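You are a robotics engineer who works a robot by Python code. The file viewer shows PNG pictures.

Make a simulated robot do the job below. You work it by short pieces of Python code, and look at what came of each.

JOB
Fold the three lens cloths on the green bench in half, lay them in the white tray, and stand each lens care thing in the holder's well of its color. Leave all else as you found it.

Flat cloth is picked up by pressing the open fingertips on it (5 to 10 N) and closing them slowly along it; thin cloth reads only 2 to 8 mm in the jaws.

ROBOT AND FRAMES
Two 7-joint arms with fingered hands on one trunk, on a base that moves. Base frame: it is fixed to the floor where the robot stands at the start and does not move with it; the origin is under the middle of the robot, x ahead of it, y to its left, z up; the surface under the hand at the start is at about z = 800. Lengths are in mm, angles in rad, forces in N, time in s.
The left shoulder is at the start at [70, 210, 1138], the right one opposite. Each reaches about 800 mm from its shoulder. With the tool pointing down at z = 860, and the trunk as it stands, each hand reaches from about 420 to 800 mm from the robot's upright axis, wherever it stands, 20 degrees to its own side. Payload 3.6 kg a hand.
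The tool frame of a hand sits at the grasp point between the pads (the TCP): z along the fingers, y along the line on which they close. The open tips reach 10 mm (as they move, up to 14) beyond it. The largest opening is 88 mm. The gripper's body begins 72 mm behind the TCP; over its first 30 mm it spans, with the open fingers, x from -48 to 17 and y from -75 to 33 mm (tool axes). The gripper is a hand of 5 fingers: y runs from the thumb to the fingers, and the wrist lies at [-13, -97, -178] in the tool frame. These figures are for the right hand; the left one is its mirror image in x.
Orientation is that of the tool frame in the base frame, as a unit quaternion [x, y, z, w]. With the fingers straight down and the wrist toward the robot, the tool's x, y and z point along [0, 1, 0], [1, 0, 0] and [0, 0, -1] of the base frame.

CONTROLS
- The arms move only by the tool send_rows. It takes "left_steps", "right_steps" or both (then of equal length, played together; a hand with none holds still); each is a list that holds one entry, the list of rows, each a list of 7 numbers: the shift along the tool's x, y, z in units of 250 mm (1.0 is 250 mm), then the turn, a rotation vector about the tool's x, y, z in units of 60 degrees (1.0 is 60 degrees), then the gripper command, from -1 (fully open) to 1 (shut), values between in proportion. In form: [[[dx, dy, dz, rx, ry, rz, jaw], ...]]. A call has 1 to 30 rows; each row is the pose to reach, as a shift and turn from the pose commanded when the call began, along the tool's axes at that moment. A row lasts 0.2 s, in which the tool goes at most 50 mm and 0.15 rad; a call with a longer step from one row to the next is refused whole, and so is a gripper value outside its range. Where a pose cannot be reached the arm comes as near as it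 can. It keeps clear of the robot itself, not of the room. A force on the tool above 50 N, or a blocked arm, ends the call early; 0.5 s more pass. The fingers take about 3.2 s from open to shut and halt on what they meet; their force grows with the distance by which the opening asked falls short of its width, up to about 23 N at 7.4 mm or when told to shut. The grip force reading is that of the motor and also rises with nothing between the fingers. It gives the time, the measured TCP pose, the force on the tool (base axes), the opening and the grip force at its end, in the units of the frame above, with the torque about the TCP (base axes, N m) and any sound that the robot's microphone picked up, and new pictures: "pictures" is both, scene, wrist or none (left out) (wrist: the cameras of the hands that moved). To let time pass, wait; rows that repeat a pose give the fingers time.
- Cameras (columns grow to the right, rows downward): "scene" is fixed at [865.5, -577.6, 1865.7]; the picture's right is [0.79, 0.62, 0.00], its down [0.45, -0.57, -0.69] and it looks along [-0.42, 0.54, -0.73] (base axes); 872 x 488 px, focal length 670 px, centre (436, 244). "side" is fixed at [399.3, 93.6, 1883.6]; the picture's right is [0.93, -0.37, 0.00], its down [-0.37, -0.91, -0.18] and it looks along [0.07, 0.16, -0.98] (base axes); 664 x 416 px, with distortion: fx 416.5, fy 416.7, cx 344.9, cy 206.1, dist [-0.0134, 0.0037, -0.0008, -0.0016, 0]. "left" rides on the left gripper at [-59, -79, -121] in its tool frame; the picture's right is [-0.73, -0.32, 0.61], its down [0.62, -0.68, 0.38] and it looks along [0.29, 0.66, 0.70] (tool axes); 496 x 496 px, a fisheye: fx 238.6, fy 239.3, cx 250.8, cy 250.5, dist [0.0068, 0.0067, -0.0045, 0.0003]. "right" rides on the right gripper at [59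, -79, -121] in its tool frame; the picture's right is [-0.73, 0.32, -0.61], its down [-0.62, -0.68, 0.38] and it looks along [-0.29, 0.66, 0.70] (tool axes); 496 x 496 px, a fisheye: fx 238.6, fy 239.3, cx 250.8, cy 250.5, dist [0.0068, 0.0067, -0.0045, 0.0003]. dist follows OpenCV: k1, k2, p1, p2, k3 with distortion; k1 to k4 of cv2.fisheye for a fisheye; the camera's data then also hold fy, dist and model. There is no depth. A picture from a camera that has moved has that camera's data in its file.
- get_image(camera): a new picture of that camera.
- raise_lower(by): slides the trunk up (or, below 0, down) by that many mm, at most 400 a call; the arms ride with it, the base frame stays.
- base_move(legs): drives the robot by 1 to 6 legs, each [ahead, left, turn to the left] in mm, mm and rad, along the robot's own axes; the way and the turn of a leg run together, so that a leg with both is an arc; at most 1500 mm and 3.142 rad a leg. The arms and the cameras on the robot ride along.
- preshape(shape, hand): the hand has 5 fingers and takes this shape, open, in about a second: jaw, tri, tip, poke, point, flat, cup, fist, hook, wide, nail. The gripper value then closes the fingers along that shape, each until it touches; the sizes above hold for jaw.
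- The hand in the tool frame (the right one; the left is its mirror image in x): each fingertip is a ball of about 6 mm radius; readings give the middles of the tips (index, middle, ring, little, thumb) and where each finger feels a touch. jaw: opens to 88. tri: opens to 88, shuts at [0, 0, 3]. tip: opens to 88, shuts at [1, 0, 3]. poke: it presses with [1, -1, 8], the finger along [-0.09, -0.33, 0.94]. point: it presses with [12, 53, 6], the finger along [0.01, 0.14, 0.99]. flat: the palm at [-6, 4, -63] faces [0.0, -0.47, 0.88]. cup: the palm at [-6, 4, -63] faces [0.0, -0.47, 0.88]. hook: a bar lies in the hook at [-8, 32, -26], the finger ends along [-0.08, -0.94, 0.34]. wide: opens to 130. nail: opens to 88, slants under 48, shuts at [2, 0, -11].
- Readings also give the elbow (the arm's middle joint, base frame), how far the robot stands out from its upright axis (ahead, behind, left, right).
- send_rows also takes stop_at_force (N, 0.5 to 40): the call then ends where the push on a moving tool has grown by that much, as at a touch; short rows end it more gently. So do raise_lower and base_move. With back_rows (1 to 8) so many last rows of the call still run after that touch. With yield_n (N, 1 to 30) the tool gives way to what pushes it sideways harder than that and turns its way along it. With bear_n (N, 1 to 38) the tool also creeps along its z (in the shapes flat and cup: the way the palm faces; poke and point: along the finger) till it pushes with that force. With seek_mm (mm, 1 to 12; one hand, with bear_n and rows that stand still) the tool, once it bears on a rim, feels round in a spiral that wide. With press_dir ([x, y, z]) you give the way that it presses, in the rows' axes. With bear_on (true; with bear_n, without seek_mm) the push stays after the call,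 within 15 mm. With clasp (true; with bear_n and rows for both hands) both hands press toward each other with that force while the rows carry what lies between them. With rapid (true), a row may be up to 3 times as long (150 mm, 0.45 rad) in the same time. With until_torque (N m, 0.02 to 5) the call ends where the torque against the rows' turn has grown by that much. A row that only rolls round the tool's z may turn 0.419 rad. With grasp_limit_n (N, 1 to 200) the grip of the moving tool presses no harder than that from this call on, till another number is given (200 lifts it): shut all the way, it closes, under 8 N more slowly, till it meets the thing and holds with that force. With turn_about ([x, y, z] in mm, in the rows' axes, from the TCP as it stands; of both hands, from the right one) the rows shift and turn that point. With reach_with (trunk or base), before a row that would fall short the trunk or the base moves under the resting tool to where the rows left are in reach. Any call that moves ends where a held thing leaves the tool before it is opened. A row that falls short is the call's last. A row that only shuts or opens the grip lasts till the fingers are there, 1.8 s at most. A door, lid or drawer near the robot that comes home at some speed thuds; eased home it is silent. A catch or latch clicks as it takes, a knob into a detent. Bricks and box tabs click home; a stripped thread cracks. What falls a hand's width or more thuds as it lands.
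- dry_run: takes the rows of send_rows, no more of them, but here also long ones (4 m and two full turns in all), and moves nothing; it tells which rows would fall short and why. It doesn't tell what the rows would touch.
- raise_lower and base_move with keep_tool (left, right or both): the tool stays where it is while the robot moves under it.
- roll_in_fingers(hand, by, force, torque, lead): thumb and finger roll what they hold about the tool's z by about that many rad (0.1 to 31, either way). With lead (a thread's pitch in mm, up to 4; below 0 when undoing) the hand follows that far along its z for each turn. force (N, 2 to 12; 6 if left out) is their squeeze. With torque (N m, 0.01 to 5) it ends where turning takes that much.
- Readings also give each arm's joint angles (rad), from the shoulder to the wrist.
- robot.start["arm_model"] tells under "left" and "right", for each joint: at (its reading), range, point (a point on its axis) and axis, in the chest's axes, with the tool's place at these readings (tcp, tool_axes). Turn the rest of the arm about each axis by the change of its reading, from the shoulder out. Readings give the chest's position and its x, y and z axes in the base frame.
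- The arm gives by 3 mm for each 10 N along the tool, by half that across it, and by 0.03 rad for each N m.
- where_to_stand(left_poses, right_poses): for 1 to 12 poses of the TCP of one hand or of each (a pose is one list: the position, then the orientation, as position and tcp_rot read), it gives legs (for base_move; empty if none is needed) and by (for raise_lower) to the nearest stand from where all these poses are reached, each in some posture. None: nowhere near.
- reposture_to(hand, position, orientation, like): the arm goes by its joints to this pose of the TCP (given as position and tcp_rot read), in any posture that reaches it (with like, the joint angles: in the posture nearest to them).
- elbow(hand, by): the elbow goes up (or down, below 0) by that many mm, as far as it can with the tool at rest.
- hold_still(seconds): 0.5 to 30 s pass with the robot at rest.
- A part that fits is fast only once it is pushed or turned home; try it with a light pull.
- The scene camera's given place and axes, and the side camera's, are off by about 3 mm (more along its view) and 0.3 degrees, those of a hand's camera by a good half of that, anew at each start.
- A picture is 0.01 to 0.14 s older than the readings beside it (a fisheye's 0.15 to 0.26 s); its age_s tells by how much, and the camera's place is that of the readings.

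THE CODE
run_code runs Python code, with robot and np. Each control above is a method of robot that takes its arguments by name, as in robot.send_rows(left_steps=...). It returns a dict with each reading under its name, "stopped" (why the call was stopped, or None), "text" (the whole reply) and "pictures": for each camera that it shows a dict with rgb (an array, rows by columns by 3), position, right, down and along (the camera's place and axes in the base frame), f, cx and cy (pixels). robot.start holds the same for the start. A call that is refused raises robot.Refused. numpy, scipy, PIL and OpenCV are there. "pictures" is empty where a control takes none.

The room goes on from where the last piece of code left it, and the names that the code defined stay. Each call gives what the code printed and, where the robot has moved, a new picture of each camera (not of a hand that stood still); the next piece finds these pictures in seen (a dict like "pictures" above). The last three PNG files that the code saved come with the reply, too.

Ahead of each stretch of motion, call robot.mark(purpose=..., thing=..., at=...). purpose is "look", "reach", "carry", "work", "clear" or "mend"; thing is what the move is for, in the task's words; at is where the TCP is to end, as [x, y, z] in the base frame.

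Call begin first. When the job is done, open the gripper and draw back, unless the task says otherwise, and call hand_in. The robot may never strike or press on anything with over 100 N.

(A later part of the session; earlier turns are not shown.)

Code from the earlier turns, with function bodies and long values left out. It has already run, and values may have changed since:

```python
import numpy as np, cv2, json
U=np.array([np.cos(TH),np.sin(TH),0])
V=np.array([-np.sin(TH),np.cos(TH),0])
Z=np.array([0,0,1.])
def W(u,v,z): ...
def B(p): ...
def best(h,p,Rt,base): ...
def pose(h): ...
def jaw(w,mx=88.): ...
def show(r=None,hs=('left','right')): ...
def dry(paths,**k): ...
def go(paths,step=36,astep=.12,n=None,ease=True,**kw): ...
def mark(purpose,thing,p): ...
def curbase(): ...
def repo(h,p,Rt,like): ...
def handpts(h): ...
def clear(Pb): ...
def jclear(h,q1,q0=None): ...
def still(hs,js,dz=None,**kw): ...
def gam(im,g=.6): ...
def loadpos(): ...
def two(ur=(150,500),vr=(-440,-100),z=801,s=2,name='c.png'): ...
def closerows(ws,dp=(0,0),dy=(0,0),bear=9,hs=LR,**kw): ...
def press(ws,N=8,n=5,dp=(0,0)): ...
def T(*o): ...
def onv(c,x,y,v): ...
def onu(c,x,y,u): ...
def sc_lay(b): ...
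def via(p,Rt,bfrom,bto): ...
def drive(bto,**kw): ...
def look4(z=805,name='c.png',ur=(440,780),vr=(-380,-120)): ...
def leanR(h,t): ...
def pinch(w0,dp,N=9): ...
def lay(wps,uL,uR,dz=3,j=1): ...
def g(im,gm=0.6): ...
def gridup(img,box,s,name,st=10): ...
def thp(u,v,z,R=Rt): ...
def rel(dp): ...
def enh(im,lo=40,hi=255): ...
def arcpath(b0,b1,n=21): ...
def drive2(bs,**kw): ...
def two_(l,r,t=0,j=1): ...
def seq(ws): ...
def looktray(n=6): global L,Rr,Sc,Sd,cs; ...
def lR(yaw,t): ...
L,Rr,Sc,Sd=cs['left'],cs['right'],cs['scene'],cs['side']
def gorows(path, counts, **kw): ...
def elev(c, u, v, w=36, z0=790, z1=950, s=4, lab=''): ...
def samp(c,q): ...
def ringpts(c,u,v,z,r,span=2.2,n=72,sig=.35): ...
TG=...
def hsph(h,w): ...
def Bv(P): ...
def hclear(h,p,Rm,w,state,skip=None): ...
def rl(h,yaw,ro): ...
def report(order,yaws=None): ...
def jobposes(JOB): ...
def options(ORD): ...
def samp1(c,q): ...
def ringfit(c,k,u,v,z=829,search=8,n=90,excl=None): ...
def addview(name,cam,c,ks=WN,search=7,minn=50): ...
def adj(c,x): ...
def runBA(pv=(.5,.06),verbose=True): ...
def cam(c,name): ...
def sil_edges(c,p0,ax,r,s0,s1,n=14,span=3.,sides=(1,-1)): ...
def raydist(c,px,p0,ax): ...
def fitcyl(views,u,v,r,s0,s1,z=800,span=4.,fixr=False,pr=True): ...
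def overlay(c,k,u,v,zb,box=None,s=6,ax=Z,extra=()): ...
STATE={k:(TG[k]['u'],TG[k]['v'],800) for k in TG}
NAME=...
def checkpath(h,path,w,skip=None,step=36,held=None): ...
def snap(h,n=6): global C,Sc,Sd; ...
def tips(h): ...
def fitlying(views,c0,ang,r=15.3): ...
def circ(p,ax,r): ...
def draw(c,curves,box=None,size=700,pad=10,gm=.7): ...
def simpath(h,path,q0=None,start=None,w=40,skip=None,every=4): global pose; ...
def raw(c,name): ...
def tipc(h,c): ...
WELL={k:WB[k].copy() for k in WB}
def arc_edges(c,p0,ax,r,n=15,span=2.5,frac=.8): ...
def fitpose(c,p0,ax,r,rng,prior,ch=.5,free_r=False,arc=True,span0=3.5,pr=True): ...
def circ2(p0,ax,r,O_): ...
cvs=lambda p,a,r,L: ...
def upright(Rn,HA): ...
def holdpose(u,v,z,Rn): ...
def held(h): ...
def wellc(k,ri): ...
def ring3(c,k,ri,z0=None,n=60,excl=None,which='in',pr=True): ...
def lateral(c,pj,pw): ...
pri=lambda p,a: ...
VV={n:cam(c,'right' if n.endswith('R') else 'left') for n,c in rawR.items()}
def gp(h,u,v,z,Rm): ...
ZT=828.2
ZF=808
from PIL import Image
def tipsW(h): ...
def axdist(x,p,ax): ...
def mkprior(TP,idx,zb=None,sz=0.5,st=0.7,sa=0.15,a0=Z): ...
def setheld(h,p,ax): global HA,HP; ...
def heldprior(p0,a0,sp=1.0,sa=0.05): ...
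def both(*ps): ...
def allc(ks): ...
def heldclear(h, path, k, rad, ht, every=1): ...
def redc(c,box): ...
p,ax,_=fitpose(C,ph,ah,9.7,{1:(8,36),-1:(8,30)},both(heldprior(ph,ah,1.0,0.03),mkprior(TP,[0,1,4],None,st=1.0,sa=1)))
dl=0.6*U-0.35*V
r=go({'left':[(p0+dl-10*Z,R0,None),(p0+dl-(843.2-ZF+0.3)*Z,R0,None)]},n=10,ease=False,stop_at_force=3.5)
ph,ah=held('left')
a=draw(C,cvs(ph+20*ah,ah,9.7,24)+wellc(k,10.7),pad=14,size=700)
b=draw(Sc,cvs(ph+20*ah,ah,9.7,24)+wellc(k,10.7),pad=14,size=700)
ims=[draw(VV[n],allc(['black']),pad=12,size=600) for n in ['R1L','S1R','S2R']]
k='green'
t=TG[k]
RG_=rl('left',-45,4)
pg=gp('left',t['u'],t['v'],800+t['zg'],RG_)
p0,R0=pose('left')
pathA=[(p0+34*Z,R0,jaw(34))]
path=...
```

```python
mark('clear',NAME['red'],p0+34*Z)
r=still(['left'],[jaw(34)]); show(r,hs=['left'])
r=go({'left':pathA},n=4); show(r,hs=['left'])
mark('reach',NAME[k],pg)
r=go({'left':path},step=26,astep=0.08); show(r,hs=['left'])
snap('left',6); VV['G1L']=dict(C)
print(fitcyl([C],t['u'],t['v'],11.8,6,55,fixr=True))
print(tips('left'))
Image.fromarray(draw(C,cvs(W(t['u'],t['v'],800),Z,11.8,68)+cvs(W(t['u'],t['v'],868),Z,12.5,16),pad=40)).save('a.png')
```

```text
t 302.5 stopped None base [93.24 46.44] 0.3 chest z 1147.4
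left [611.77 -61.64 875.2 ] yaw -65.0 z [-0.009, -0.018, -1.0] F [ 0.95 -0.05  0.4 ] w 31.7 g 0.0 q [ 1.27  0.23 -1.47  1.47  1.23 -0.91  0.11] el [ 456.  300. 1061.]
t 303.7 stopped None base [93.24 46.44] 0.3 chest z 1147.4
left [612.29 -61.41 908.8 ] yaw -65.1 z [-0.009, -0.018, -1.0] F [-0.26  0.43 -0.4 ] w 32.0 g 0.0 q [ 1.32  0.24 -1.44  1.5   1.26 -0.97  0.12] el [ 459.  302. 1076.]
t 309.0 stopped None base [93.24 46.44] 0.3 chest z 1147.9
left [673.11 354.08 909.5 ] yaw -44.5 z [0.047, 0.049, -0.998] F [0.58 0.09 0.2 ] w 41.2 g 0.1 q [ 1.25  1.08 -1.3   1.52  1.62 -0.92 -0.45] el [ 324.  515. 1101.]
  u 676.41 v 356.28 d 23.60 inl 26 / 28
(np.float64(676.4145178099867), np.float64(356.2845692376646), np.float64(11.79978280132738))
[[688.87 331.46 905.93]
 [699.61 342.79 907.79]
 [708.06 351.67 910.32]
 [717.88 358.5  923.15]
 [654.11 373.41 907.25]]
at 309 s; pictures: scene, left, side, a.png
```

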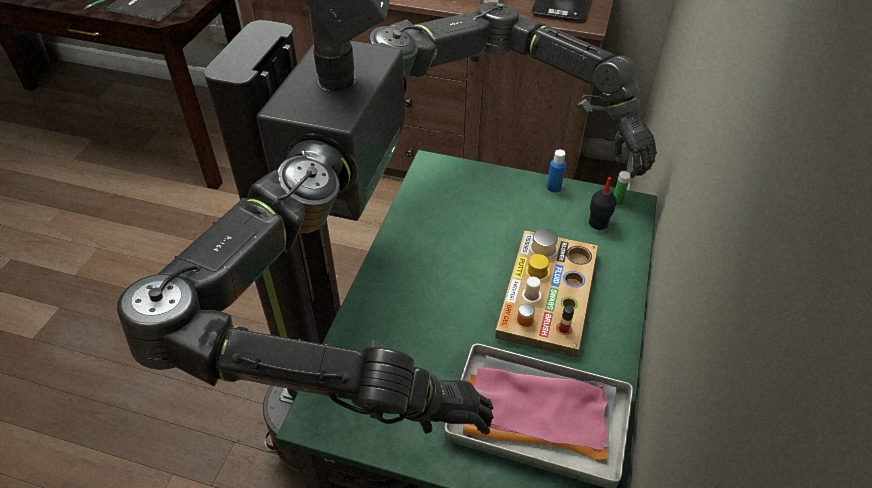

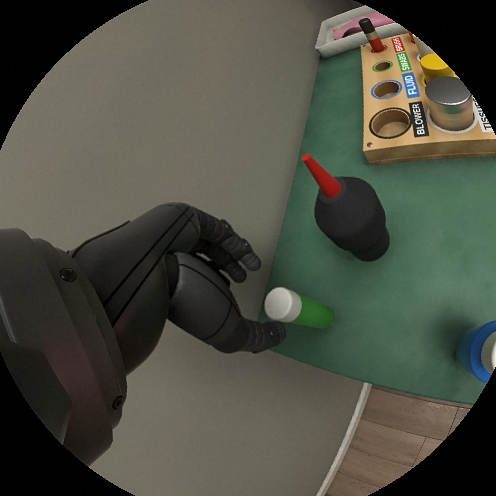

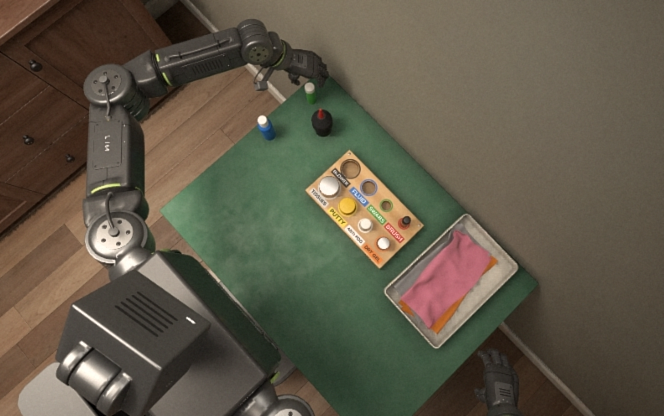

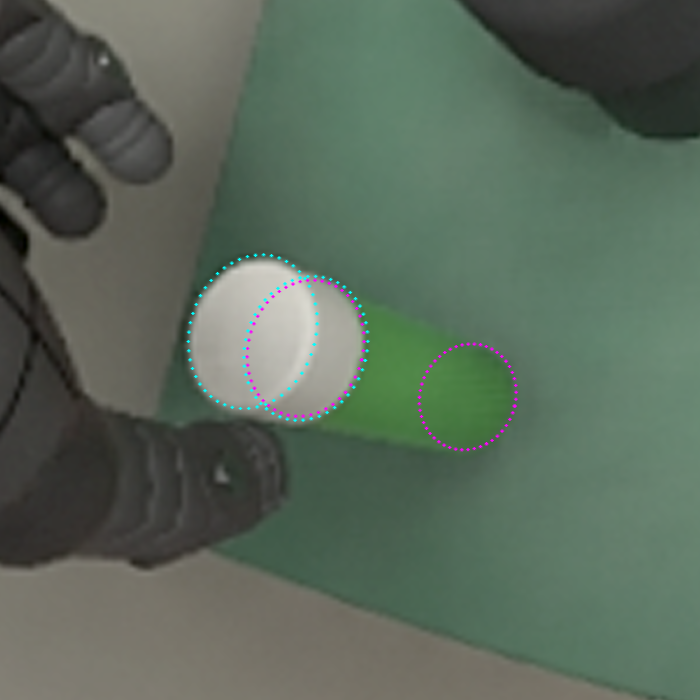

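```python
t['u'],t['v']=676.3,356.1; STATE[k]=(t['u'],t['v'],800)
pg=gp('left',t['u'],t['v'],800+t['zg'],RG_)
r=go({'left':[(pg,RG_,None)]},n=9,stop_at_force=5)
show(r,hs=['left']); print(B(pg)); print(tips('left'))
if r['stopped'] is None:
    r=still(['left'],[jaw(11)],grasp_limit_n=12)
    show(r,hs=['left']); print(r.get('left_touch'),r['left_fingertips'])
snap('left',6); VV['G2L']=dict(C)
TP=tipsW('left')
p,ax,rr=fitpose(C,W(t['u'],t['v'],800.5),Z,11.8,{1:(3,50),-1:(3,30)},mkprior(TP,[0,1,4],800.5,sa=0.05,st=0.7,sz=0.7))
print([round(axdist(x,p,ax),1) for x in TP])
a=draw(C,cvs(p,ax,11.8,68)+cvs(p+68*ax,ax,12.5,16),pad=12,size=800)
b=draw(Sc,cvs(p,ax,11.8,68),pad=14,size=800)
Image.fromarray(np.hstack([a,b])).save('a.png')
```

```text
t 311.6 stopped None base [93.24 46.44] 0.3 chest z 1147.9
left [675.06 353.3  863.3 ] yaw -45.1 z [0.055, 0.05, -0.997] F [ 0.24 -0.2   0.6 ] w 41.2 g 0.1 q [ 1.16  1.04 -1.31  1.47  1.61 -0.83 -0.51] el [ 327.  509. 1083.]
[675.09 354.19 863.85]
[[690.62 330.53 859.8 ]
 [701.45 341.75 861.77]
 [709.98 350.54 864.38]
 [719.77 357.25 877.29]
 [656.28 372.83 860.94]]
t 312.9 stopped None base [93.24 46.44] 0.3 chest z 1147.9
left [675.16 353.27 863.7 ] yaw -45.1 z [0.055, 0.05, -0.997] F [ 0.02 -0.22  0.4 ] w 18.2 g 11.9 q [ 1.16  1.04 -1.31  1.47  1.61 -0.83 -0.51] el [ 327.  509. 1083.]
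[[-4.3, 13.1, 3.4], [6.9, 12.2, 3.4], None, None, [0.5, -10.4, 1.8]] [[-5.6, 15.5, 3.0], [9.1, 15.0, 2.4], [24.1, 9.9, 0.2], [35.5, 11.9, -11.6], [0.2, -13.3, 1.7]]
  base [676.6  356.29 800.61] axis [0.019, -0.048, 0.999] d 23.77 inl 42/47
[np.float64(15.6), np.float64(15.1), np.float64(23.6), np.float64(34.2), np.float64(15.1)]
at 313 s; pictures: scene, left, side, a.png
```

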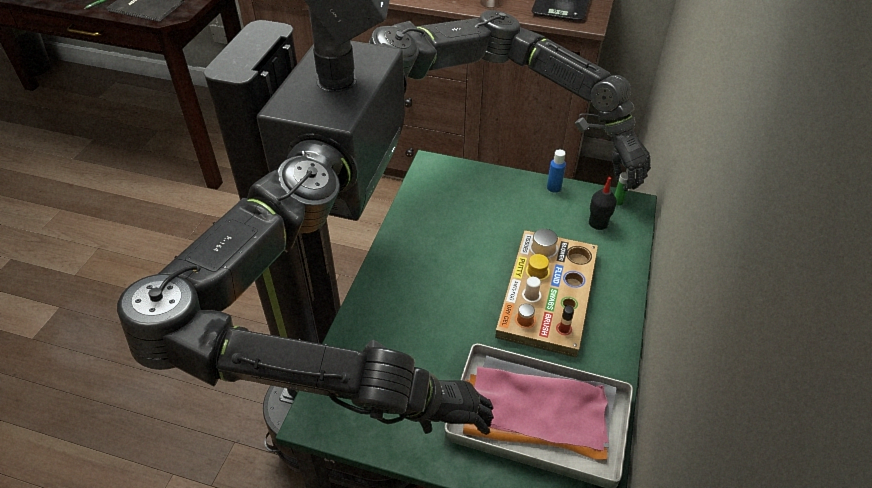

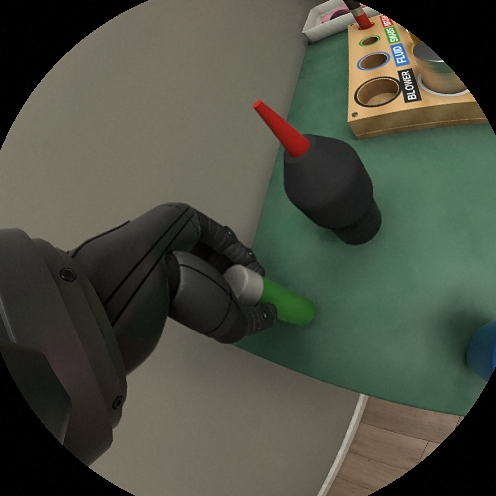

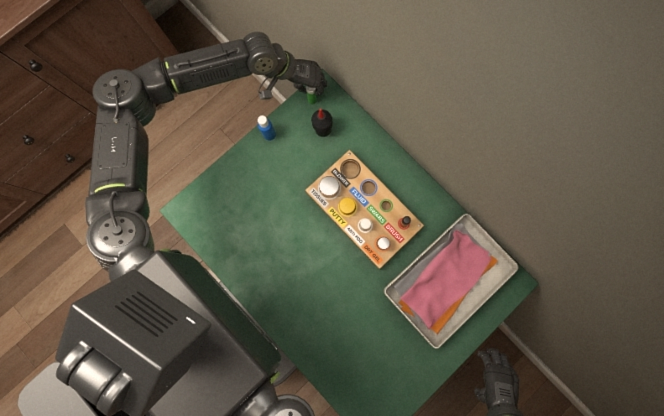

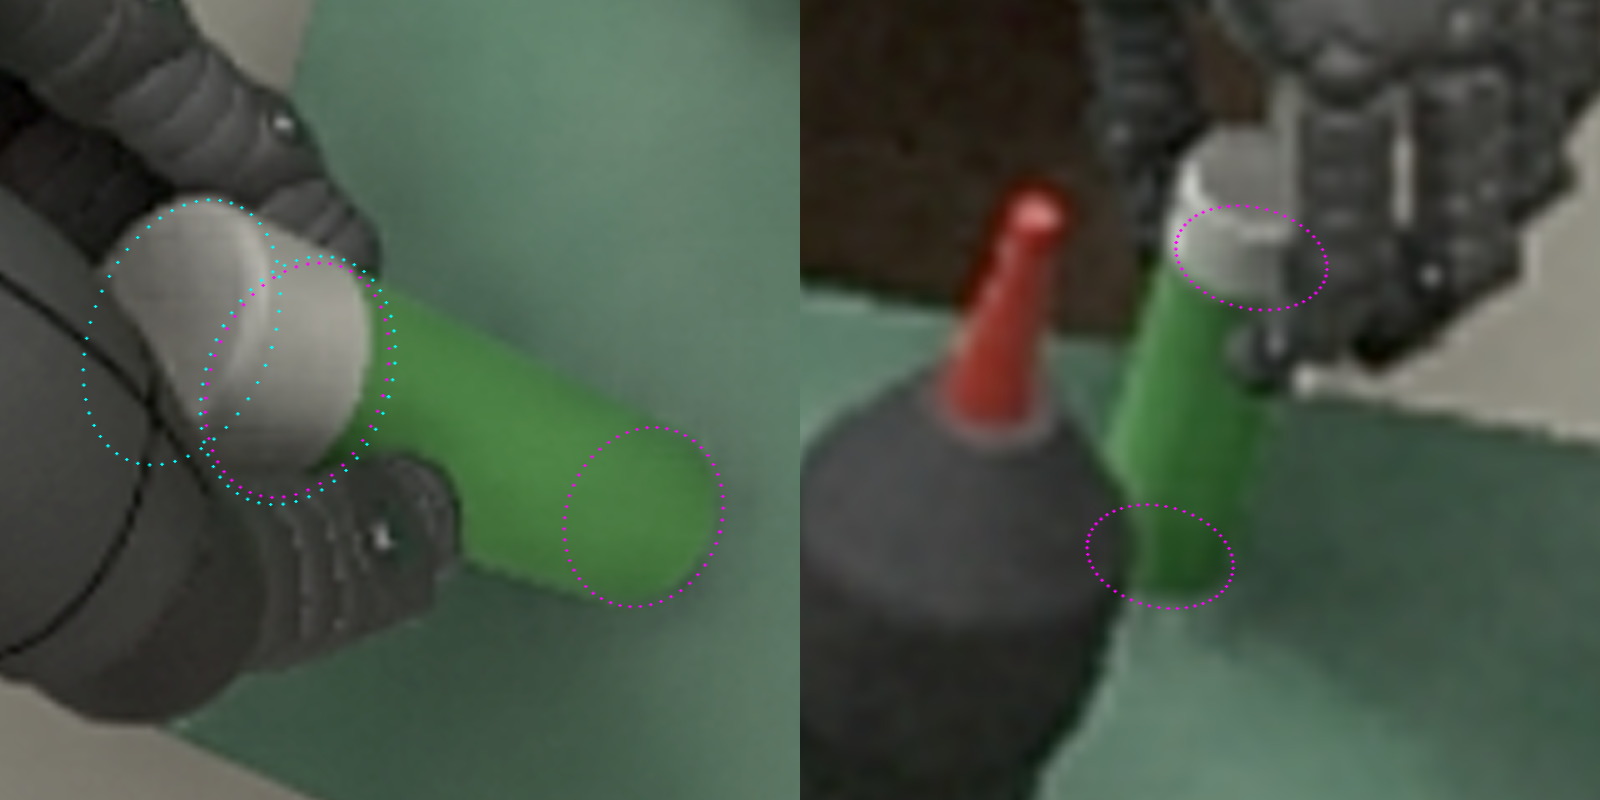

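```python
setheld('left',p,ax)
Rn=rl('left',-42,3)
pa,Rq=holdpose(*WELL[k],ZT+14,Rn)
p0,R0=pose('left')
path=[(p0+70*Z,R0,None),(p0+128*Z-35*V+3*U,Rq,None),(W(672,235,992),Rq,None),(pa+42*Z+70*V+12*U,Rq,None),(pa+18*Z+8*V+1*U,Rq,None),(pa,Rq,None)]
print(simpath('left',path,w=20,skip=k,every=4))
print(heldclear('left',path,k,12.5,84))
print(dry({'left':path})['text'])
pf,_=holdpose(*WELL[k],ZF,Rn); print([hclear('left',pf,Rq,w,STATE,k) for w in (18,36,40)])
```

```text
HP [-1.54 -1.33 63.14] HA [ 0.05  0.05 -1.  ]
0 [675. 353. 876.] [ 1.17  1.05 -1.29  1.47  1.61 -0.86 -0.5 ] m 0.55 dq 0.03 el [ 328.  509. 1086.] 30 wall
4 [675. 353. 923.] [ 1.29  1.07 -1.32  1.51  1.64 -0.94 -0.46] m 0.47 dq 0.03 el [ 328.  513. 1107.] 30 wall
8 [677. 340. 973.] [ 1.4   1.08 -1.33  1.56  1.65 -1.   -0.36] m 0.42 dq 0.04 el [ 331.  514. 1126.] 29 wall
12 [678. 306. 992.] [ 1.41  1.04 -1.29  1.62  1.57 -1.02 -0.21] m 0.39 dq 0.03 el [ 341.  507. 1127.] 28 wall
16 [674. 257. 992.] [ 1.36  0.96 -1.23  1.69  1.44 -1.05 -0.05] m 0.36 dq 0.04 el [ 359.  492. 1116.] 32 wall
20 [667. 210. 990.] [ 1.33  0.87 -1.19  1.75  1.33 -1.1   0.1 ] m 0.32 dq 0.03 el [ 377.  474. 1106.] 39 wall
24 [654. 166. 980.] [ 1.28  0.79 -1.17  1.81  1.2  -1.14  0.23] m 0.28 dq 0.03 el [ 391.  456. 1091.] 53 wall
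28 [637. 123. 965.] [ 1.22  0.7  -1.16  1.87  1.08 -1.18  0.36] m 0.23 dq 0.03 el [ 404.  434. 1073.] 69 wall
32 [623.  80. 950.] [ 1.18  0.59 -1.17  1.89  0.96 -1.23  0.46] m 0.19 dq 0.03 el [ 416.  406. 1055.] 83 wall
36 [614.  33. 935.] [ 1.21  0.48 -1.27  1.85  0.88 -1.22  0.58] m 0.20 dq 0.04 el [ 433.  374. 1056.] 78 red
40 [610.   3. 905.] [ 1.14  0.39 -1.28  1.8   0.78 -1.21  0.6 ] m 0.21 dq 0.03 el [ 434.  348. 1033.] 36 red
min clear 28.2 ('wall', array([678., 324., 990.])) min margin 0.18
[ 1.14  0.39 -1.28  1.8   0.78 -1.21  0.6 ]
(np.float64(15.3), 'holder', array([612.,   4., 843.]))
rows 16 every row is in reach
left fingertips at the last pose, as now bent (base frame): [[578.0, 216.0, 903.0], [583.0, 231.0, 903.0], [583.0, 246.0, 907.0], [588.0, 257.0, 919.0], [552.0, 232.0, 903.0]]
every row is in reach
left fingertips at the last pose, as now bent (base frame): [[578.0, 216.0, 903.0], [583.0, 231.0, 903.0], [583.0, 246.0, 907.0], [588.0, 257.0, 919.0], [552.0, 232.0, 903.0]]
[(np.float64(24.77258479829532), 'red'), (np.float64(23.458099655983304), 'red'), (np.float64(23.27199173846566), 'red')]
at 313 s; pictures: scene, side
```

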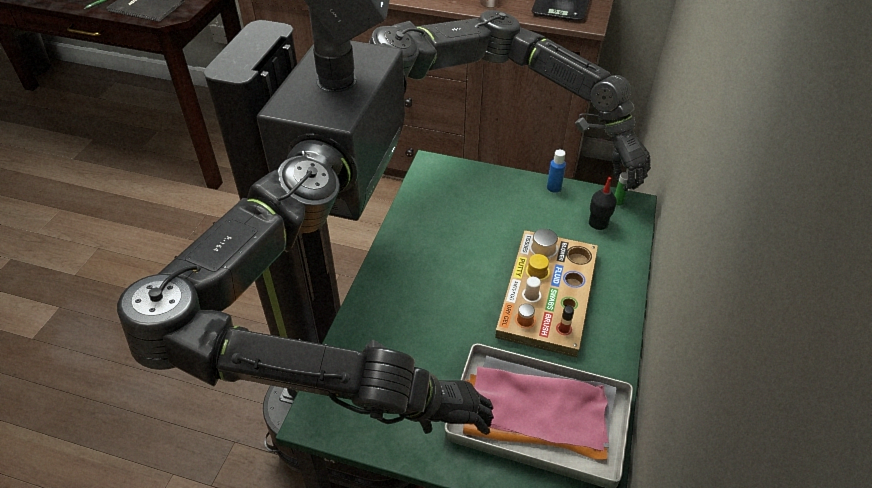

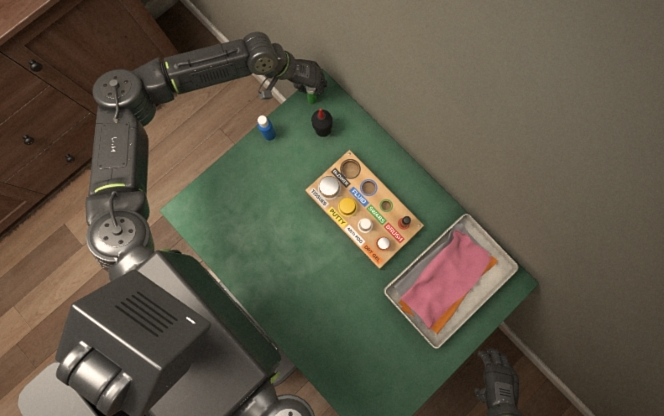

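```python
path=[(p0+80*Z,R0,None),(p0+142*Z-35*V+2*U,Rq,None),(W(670,235,1005),Rq,None),(pa+42*Z+70*V+12*U,Rq,None),(pa+18*Z+8*V+1*U,Rq,None),(pa,Rq,None)]
mark('carry',NAME[k],pf)
r=go({'left':path},step=26,astep=0.07)
show(r,hs=['left']); print(r['left_touch'],r['left_fingertips'])
snap('left',8)
ph,ah=held('left')
print('pred',B(ph),ah)
TP=tipsW('left')
p,ax,_=fitpose(C,ph,ah,11.8,{1:(8,50),-1:(8,32)},both(heldprior(ph,ah,1.0,0.04),mkprior(TP,[0,1,4],None,st=1.0,sa=1)))
print(WELL[k])
o=ring3(C,k,13)
a=draw(C,cvs(p,ax,11.8,70)+wellc(k,13),pad=10,size=800)
b=draw(Sc,cvs(p,ax,11.8,70)+wellc(k,13),pad=10,size=800)
Image.fromarray(np.hstack([a,b])).save('a.png')
```

```text
t 317.8 stopped None base [93.24 46.44] 0.3 chest z 1146.3
left [609.8    2.92 905.6 ] yaw -42.1 z [0.068, 0.008, -0.998] F [0.22 0.02 0.4 ] w 17.8 g 11.9 q [ 1.32  0.42 -1.48  1.81  0.86 -1.09  0.73] el [ 446.  357. 1076.]
[[-3.8, 11.9, 3.2], [6.7, 12.3, 3.1], None, None, [0.3, -10.2, 2.6]] [[-5.6, 15.5, 3.0], [9.1, 15.0, 2.4], [24.1, 9.9, 0.2], [35.5, 11.9, -11.6], [0.2, -13.3, 1.7]]
pred [612.08   3.16 842.46] [0.01 0.   1.  ]
  base [612.04   3.31 842.38] axis [0.005, -0.007, 1.0] d 22.59 inl 37/46
[612.36   3.27]
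  ring 613.31 3.44 828.42 r 12.36 31 / 35
at 318 s; pictures: scene, left, side, a.png
```

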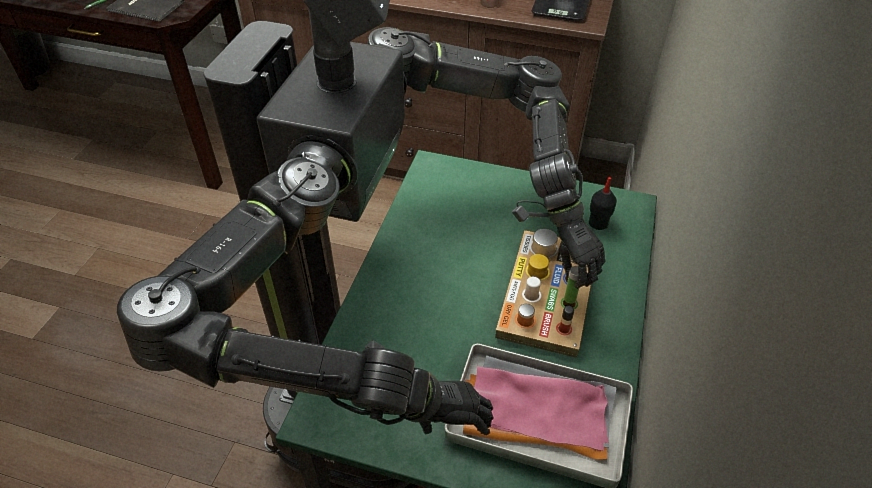

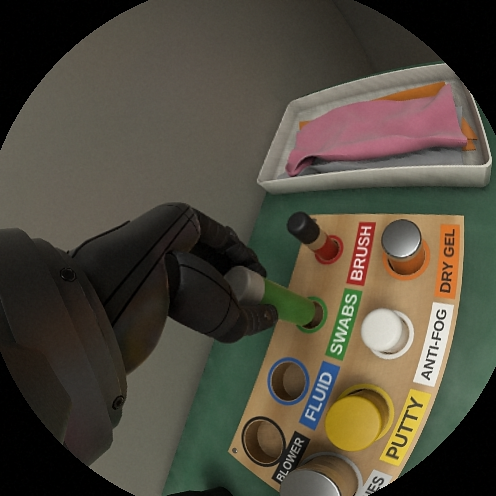

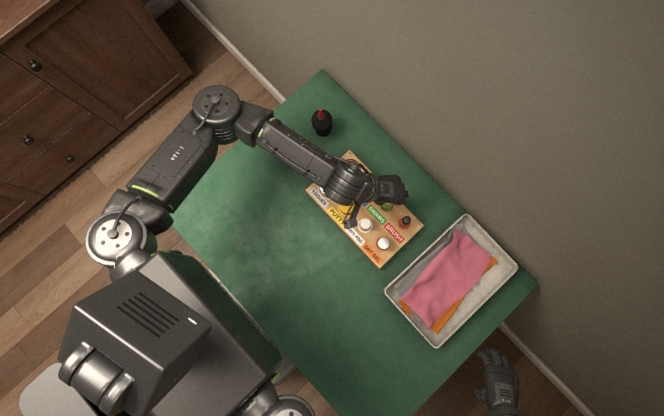

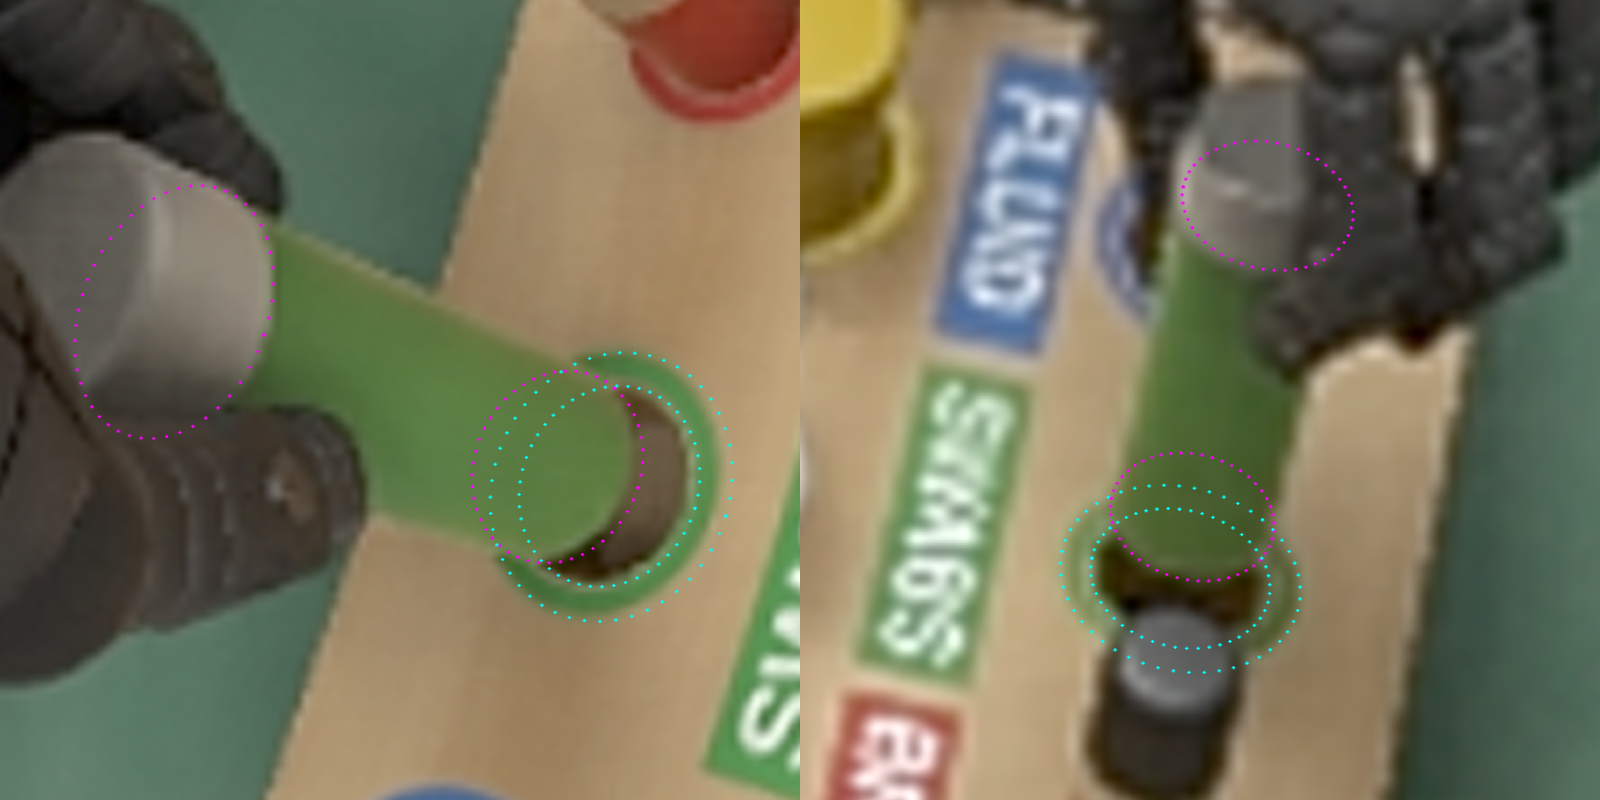

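```python
setheld('left',p,ax)
p0,R0=pose('left')
dl=0.6*U+0.1*V
r=go({'left':[(p0+dl-10*Z,R0,None),(p0+dl-(842.4-ZF+0.3)*Z,R0,None)]},n=10,ease=False,stop_at_force=3.5)
show(r,hs=['left'])
snap('left',4)
ph,ah=held('left'); print('pred base',B(ph))
a=draw(C,cvs(ph+20*ah,ah,11.8,50)+wellc(k,12.6),pad=14,size=700)
b=draw(Sc,cvs(ph+20*ah,ah,11.8,50)+wellc(k,12.6),pad=14,size=700)
Image.fromarray(np.hstack([a,b])).save('a.png')
```

```text
HP [-1.46 -1.46 63.23] HA [ 0.05  0.05 -1.  ]
t 320.4 stopped None base [93.24 46.44] 0.3 chest z 1146.4
left [610.19   3.09 871.2 ] yaw -42.1 z [0.068, 0.008, -0.998] F [ 0.63 -0.03  2.2 ] w 18.2 g 12.2 q [ 1.25  0.41 -1.51  1.77  0.79 -1.04  0.73] el [ 441.  356. 1056.]
pred base [612.43   3.48 807.98]
at 320 s; pictures: scene, left, side, a.png
```

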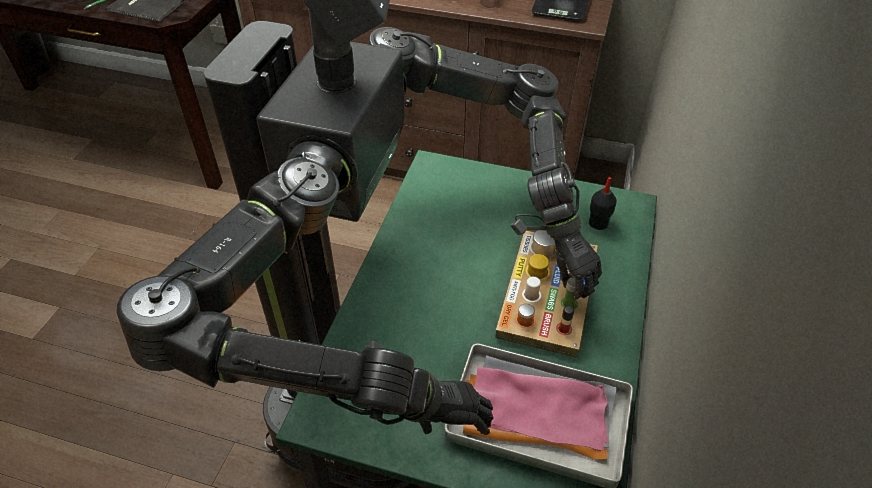

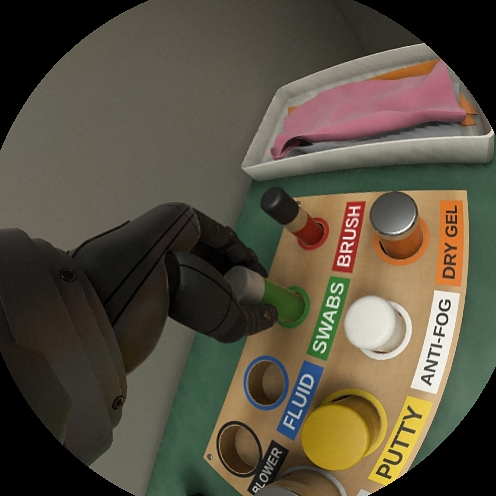

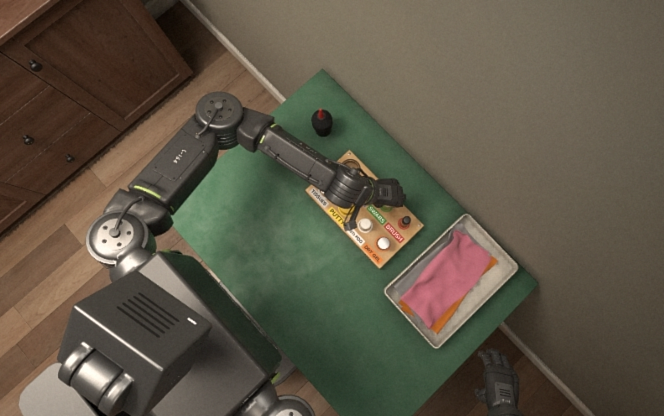

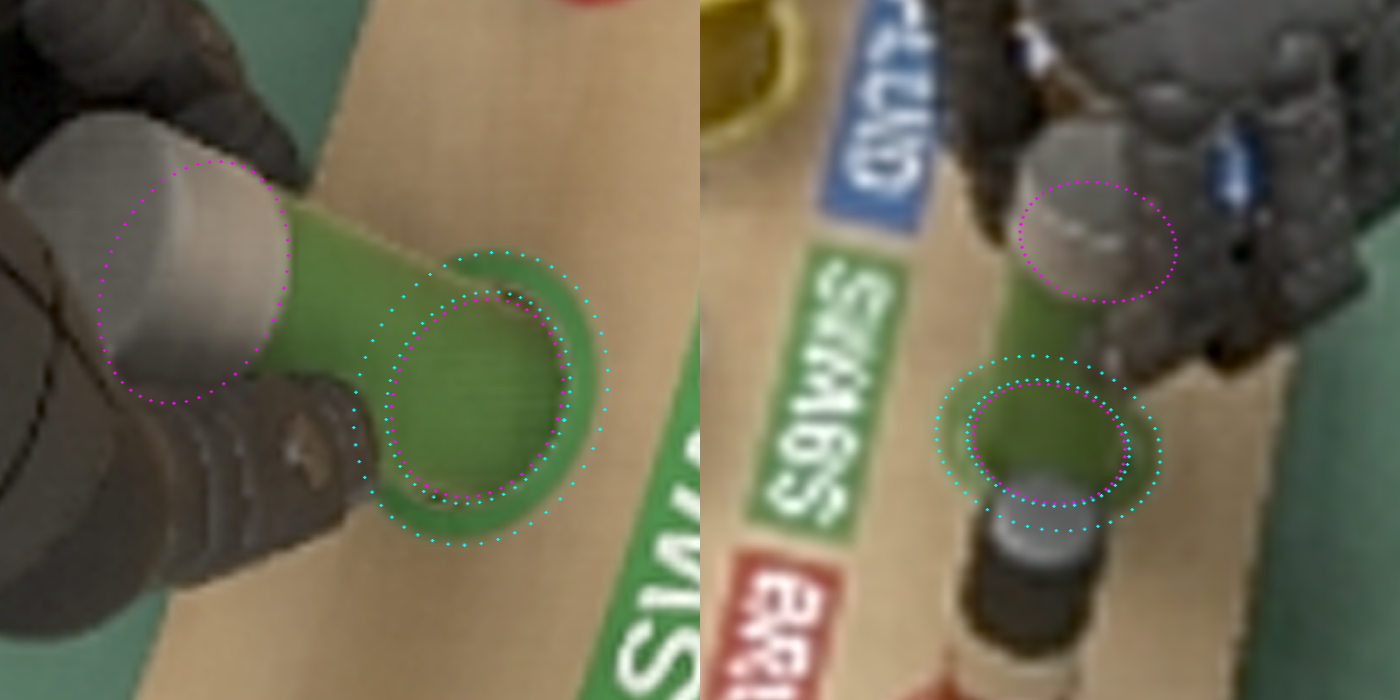

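```python
STATE['green']=(*WELL['green'],ZF)
k='black'; t=TG[k]
vs=[VV[x] for x in ['G1L','G2L','R1L','S1R','S2R']]
for s0,s1,rr in [(3,16,21.1),(18,24,21.1),(38,44,25.5),(46,54,26),(56,64,26.5),(64,68,26.5)]:
    print(s0,s1,end=''); fitcyl(vs,640,272.2,rr,s0,s1)
prof=[(0,21.2),(24,21.2),(36,25.5),(52,26.3),(66,26.5),(80,22),(96,11),(96,6),(135,2.5)]
cv=[circ(W(640,272.2,800+z),Z,r_) for z,r_ in prof]
ims=[draw(VV[n],cv,pad=12,size=650) for n in ['G1L','G2L','S2R']]
Image.fromarray(np.hstack(ims)).save('b.png')
for zg in (52,60):
  for ro in (25,30,35,40,45,50):
    s=''
    for yaw in (-100,-90,-75,-60):
        R_=rl('left',yaw,ro); pg_=gp('left',t['u'],t['v'],800+zg,R_); pw_=gp('left',*WELL[k],ZF+zg,R_)
        S3=dict(STATE); S3[k]=(*WELL[k],ZF)
        c1=hclear('left',pg_,R_,72,STATE,k); c2=hclear('left',pw_,R_,66,S3,k)
        s+=f' {yaw}: {c1[0]:.0f}{c1[1][:4]}/{best("left",pg_,R_,curbase())[0]:.2f} -> {c2[0]:.0f}{c2[1][:4]}/{best("left",pw_,R_,curbase())[0]:.2f} |'
    print(zg,ro,s)
```

```text
3 16  u 640.25 v 274.40 d 42.74 inl 99 / 108
18 24  u 640.48 v 271.92 d 43.03 inl 89 / 125
38 44  u 640.57 v 272.33 d 51.43 inl 66 / 128
46 54  u 640.58 v 274.06 d 53.10 inl 97 / 121
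56 64  u 640.52 v 272.29 d 52.97 inl 69 / 140
64 68  u 640.92 v 273.79 d 53.26 inl 90 / 134
52 25  -100: -1blac/0.70 -> -1blac/0.71 | -90: -1blac/0.78 -> -1blac/0.64 | -75: -1blac/0.71 -> -1blac/0.55 | -60: -1blac/0.62 -> -1blac/0.50 |
52 30  -100: 4blac/0.75 -> 4blac/0.66 | -90: 4blac/0.78 -> 4blac/0.59 | -75: 4blac/0.66 -> 4blac/0.51 | -60: 4blac/0.57 -> 4blac/0.47 |
52 35  -100: -4blue/0.83 -> 10blac/0.61 | -90: -5blue/0.73 -> 10blac/0.54 | -75: 10blac/0.61 -> 10blac/0.47 | -60: 10blac/0.53 -> 10blac/0.44 |
52 40  -100: -14blue/0.80 -> 17blac/0.57 | -90: -12blue/0.69 -> 17blac/0.50 | -75: 17blac/0.58 -> 17blac/0.44 | -60: 17blac/0.50 -> 17blac/0.42 |
52 45  -100: -13blue/0.76 -> 19hold/0.54 | -90: -8blue/0.66 -> 19hold/0.47 | -75: 23blac/0.54 -> 19hold/0.41 | -60: 23blac/0.48 -> 18silv/0.36 |
52 50  -100: -11blue/0.74 -> 19hold/0.52 | -90: -6blue/0.64 -> 19hold/0.45 | -75: 23blac/0.52 -> 19hold/0.39 | -60: 23blac/0.46 -> 16silv/0.27 |
60 25  -100: 5blac/0.70 -> 5blac/0.70 | -90: 5blac/0.77 -> 5blac/0.63 | -75: 5blac/0.70 -> 5blac/0.54 | -60: 5blac/0.61 -> 5blac/0.49 |
60 30  -100: 8blac/0.74 -> 8blac/0.65 | -90: 8blac/0.77 -> 8blac/0.58 | -75: 8blac/0.65 -> 8blac/0.49 | -60: 8blac/0.56 -> 8blac/0.46 |
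60 35  -100: 3blue/0.82 -> 13blac/0.60 | -90: 3blue/0.72 -> 13blac/0.53 | -75: 13blac/0.60 -> 13blac/0.46 | -60: 13blac/0.52 -> 13blac/0.43 |
60 40  -100: -7blue/0.78 -> 19blac/0.56 | -90: -7blue/0.68 -> 19blac/0.49 | -75: 19blac/0.56 -> 19blac/0.42 | -60: 19blac/0.49 -> 19blac/0.41 |
60 45  -100: -13blue/0.75 -> 25blac/0.53 | -90: -8blue/0.65 -> 25blac/0.46 | -75: 25blac/0.53 -> 25blac/0.40 | -60: 25blac/0.46 -> 25blac/0.36 |
60 50  -100: -11blue/0.73 -> 27blac/0.50 | -90: -4blue/0.62 -> 27blac/0.44 | -75: 27blac/0.51 -> 27blac/0.38 | -60: 27blac/0.44 -> 23silv/0.27 |
at 320 s; pictures: b.png
```

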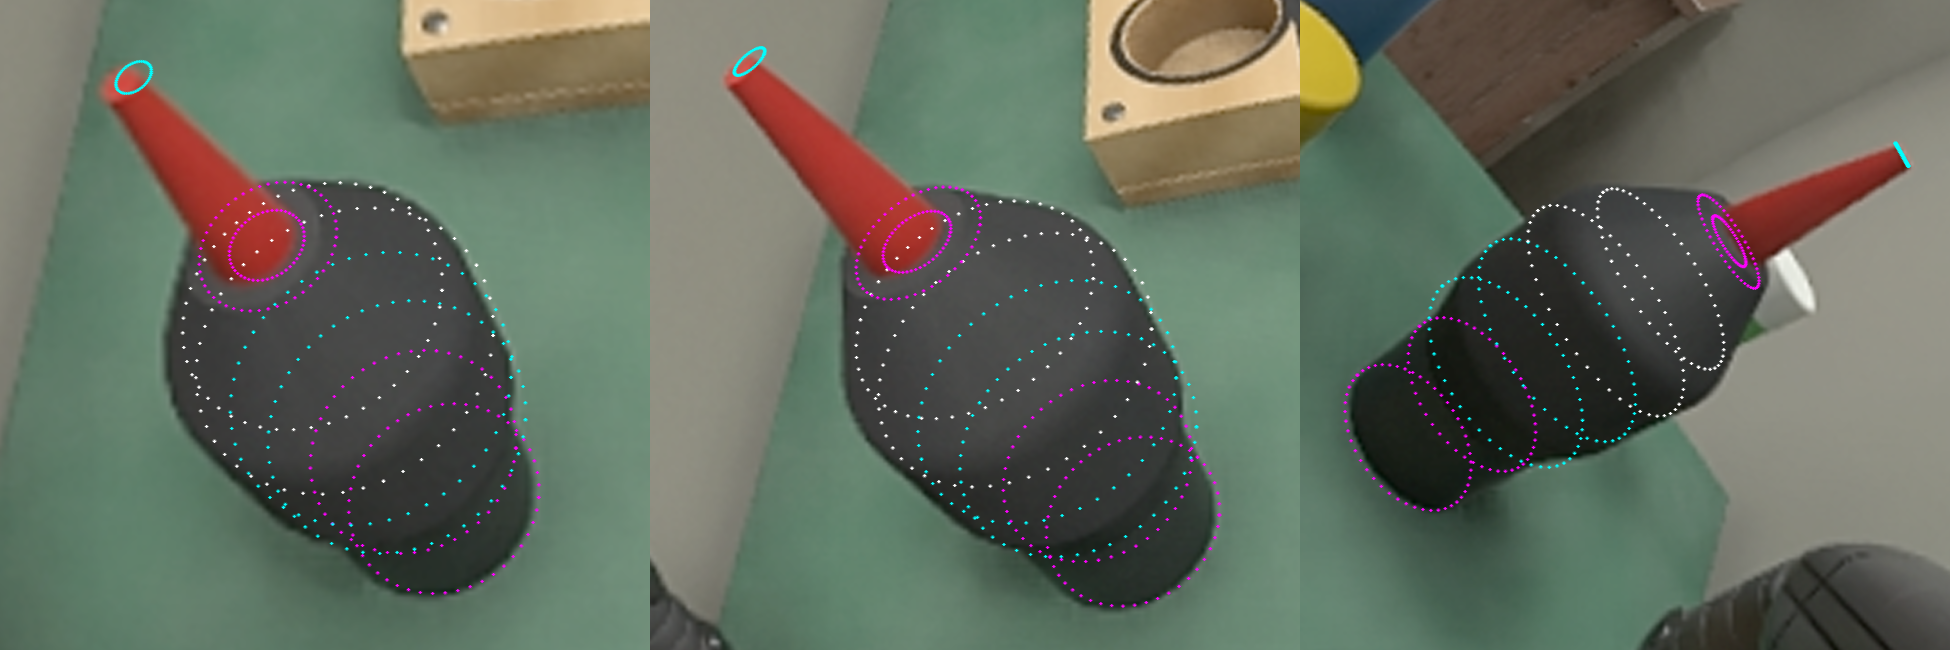

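```python
t['u'],t['v']=640.5,273.0; t['zg']=59; STATE[k]=(t['u'],t['v'],800)
RG_=rl('left',-68,38); pg=gp('left',t['u'],t['v'],800+t['zg'],RG_); zt=RG_[:,2]
print(B(pg),zt@U,zt@V,zt[2])
p0,R0=pose('left')
pathA=[(p0+42*Z,R0,jaw(37))]
path=[(p0+62*Z+55*V-8*U,rl('left',-50,12),jaw(48)),(pg-72*zt-55*V+12*Z,rl('left',-65,33),jaw(68)),(pg-62*zt,RG_,jaw(72))]
print(simpath('left',pathA+path,w=72,skip=None,every=3))
print(simpath('left',pathA+path+[(pg,RG_,None)],w=72,skip=None,every=100))
for s in (62,50,40,30,20,10,0): print(s,hclear('left',pg-s*zt,RG_,72,STATE,None),hclear('left',pg-s*zt,RG_,72,STATE,k))
print(dry({'left':pathA+path})['text'])
```

```text
[637.51 271.25 860.13] 0.570831379800719 0.2306308479691594 -0.7880107536067219
0 [610.   3. 882.] [ 1.31  0.42 -1.55  1.78  0.83 -1.03  0.75] m 0.39 dq 0.06 el [ 446.  354. 1073.] 22 green
3 [610.   3. 908.] [ 1.37  0.42 -1.54  1.8   0.89 -1.06  0.75] m 0.36 dq 0.02 el [ 449.  356. 1089.] 26 green
6 [607.  19. 925.] [ 1.41  0.46 -1.53  1.85  0.93 -1.09  0.67] m 0.32 dq 0.04 el [ 447.  366. 1102.] 28 green
9 [602.  60. 933.] [ 1.45  0.57 -1.56  1.95  0.95 -1.1   0.55] m 0.31 dq 0.04 el [ 435.  398. 1115.] 33 green
12 [600.  95. 933.] [ 1.47  0.68 -1.59  2.04  0.9  -1.06  0.47] m 0.35 dq 0.04 el [ 417.  428. 1120.] 51 green
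15 [598. 131. 932.] [ 1.48  0.8  -1.63  2.12  0.85 -1.    0.38] m 0.40 dq 0.04 el [ 395.  457. 1124.] 69 silver
18 [597. 167. 931.] [ 1.5   0.93 -1.68  2.18  0.8  -0.92  0.27] m 0.34 dq 0.04 el [ 369.  484. 1129.] 79 silver
21 [596. 202. 929.] [ 1.52  1.05 -1.74  2.21  0.75 -0.83  0.16] m 0.30 dq 0.04 el [ 340.  507. 1133.] 58 black
24 [599. 235. 919.] [ 1.54  1.14 -1.81  2.21  0.7  -0.71  0.08] m 0.31 dq 0.04 el [ 314.  523. 1135.] 43 black
26 [602. 257. 909.] [ 1.55  1.2  -1.86  2.18  0.67 -0.62  0.03] m 0.33 dq 0.04 el [ 299.  531. 1134.] 37 black
min clear 21.9 ('green', array([610.,   3., 882.])) min margin 0.30
[ 1.55  1.2  -1.86  2.18  0.67 -0.62  0.03]
0 [610.   3. 882.] [ 1.31  0.42 -1.55  1.78  0.83 -1.03  0.75] m 0.39 dq 0.06 el [ 446.  354. 1073.] 22 green
31 [638. 271. 860.] [ 1.39  1.12 -1.82  1.97  0.63 -0.49 -0.01] m 0.54 dq 0.05 el [ 318.  520. 1111.] 9 black
min clear 7.7 ('black', array([628., 271., 872.])) min margin 0.30
[ 1.39  1.12 -1.82  1.97  0.63 -0.49 -0.01]
62 (np.float64(36.55395322626765), 'black') (np.float64(61.272209004936116), 'black')
50 (np.float64(28.385483220958506), 'black') (np.float64(52.49591144228093), 'black')
40 (np.float64(22.21917970846639), 'black') (np.float64(45.78772949219565), 'black')
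30 (np.float64(16.805438053495898), 'black') (np.float64(39.57834911252043), 'black')
20 (np.float64(11.48752771111289), 'black') (np.float64(33.40077791370295), 'black')
10 (np.float64(9.331360420916035), 'black') (np.float64(24.766712657584115), 'black')
0 (np.float64(8.557832887386667), 'black') (np.float64(16.172422421050285), 'black')
rows 15 every row is in reach
left fingertips at the last pose, as now bent (base frame): [[474.0, 447.0, 902.0], [481.0, 456.0, 911.0], [485.0, 467.0, 923.0], [488.0, 467.0, 939.0], [456.0, 472.0, 906.0]]
every row is in reach
left fingertips at the last pose, as now bent (base frame): [[474.0, 447.0, 902.0], [481.0, 456.0, 911.0], [485.0, 467.0, 923.0], [488.0, 467.0, 939.0], [456.0, 472.0, 906.0]]
at 320 s; pictures: scene, side
```

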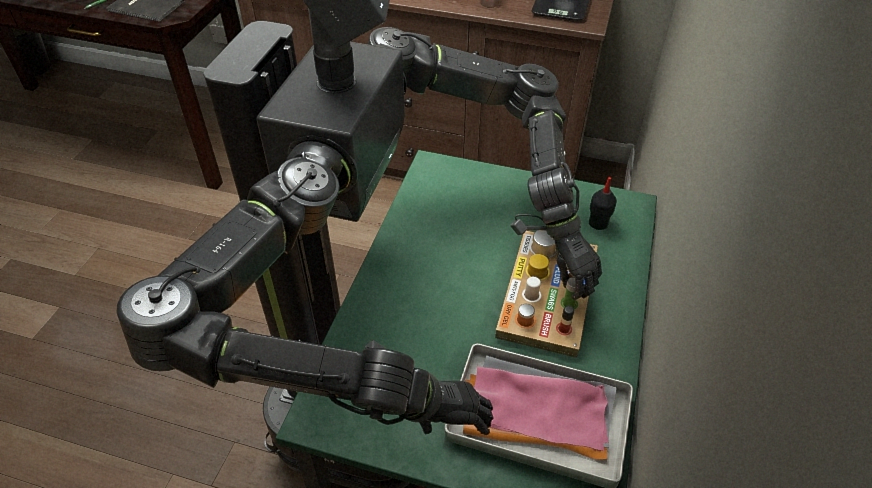

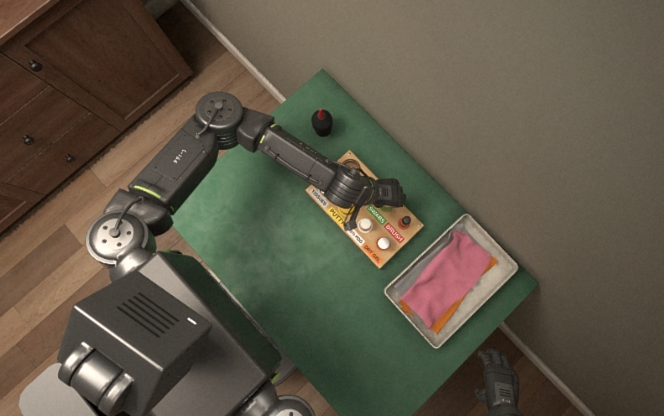

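```python
mark('clear',NAME['green'],p0+42*Z)
r=still(['left'],[jaw(38)]); show(r,hs=['left'])
pathA=[(p0+42*Z,R0,jaw(38))]
r=go({'left':pathA},n=4); show(r,hs=['left'])
mark('reach',NAME[k],pg)
r=go({'left':path},step=22,astep=0.07); show(r,hs=['left'])
snap('left',6); VV['B1L']=dict(C)
print(fitcyl([C],t['u'],t['v'],21.3,3,20,fixr=True))
print(fitcyl([C,Sc],t['u'],t['v'],26.5,47,67))
print(tips('left'))
cv=[circ(W(t['u'],t['v'],800+z),Z,r_) for z,r_ in [(0,21.3),(24,21.3),(47,26.5),(69,26.5),(96,11),(135,2.5)]]
Image.fromarray(np.hstack([draw(C,cv,pad=20,size=800),draw(Sc,cv,pad=30,size=800)])).save('a.png')
```

```text
t 321.8 stopped None base [93.24 46.44] 0.3 chest z 1146.3
left [610.02   2.94 870.6 ] yaw -42.1 z [0.068, 0.008, -0.998] F [ 0.21 -0.3   0.8 ] w 36.6 g 0.0 q [ 1.25  0.41 -1.51  1.77  0.79 -1.04  0.73] el [ 441.  355. 1056.]
t 323.0 stopped None base [93.24 46.44] 0.3 chest z 1148.2
left [609.82   2.7  913.2 ] yaw -42.1 z [0.068, 0.008, -0.998] F [ 0.13 -0.48 -0.3 ] w 37.0 g 0.0 q [ 1.33  0.42 -1.48  1.81  0.87 -1.1   0.73] el [ 447.  357. 1080.]
t 326.6 stopped None base [93.24 46.44] 0.3 chest z 1146.9
left [602.64 257.86 909.  ] yaw -68.0 z [0.575, 0.228, -0.786] F [ 1.32 -0.2   2.  ] w 71.3 g 0.2 q [ 1.33  1.21 -1.63  2.19  0.7  -0.66 -0.06] el [ 292.  535. 1114.]
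  u 640.68 v 274.18 d 42.60 inl 29 / 28
(np.float64(640.6819277423812), np.float64(274.18278485808185), np.float64(21.299918305069284))
  u 640.48 v 274.11 d 52.67 inl 50 / 51
(np.float64(640.4801437259723), np.float64(274.11034547615424), np.float64(26.337491666530465))
[[616.67 218.83 902.75]
 [628.23 222.06 912.66]
 [635.6  225.66 923.93]
 [636.62 227.26 941.69]
 [588.   297.66 906.88]]
at 327 s; pictures: scene, left, side, a.png
```

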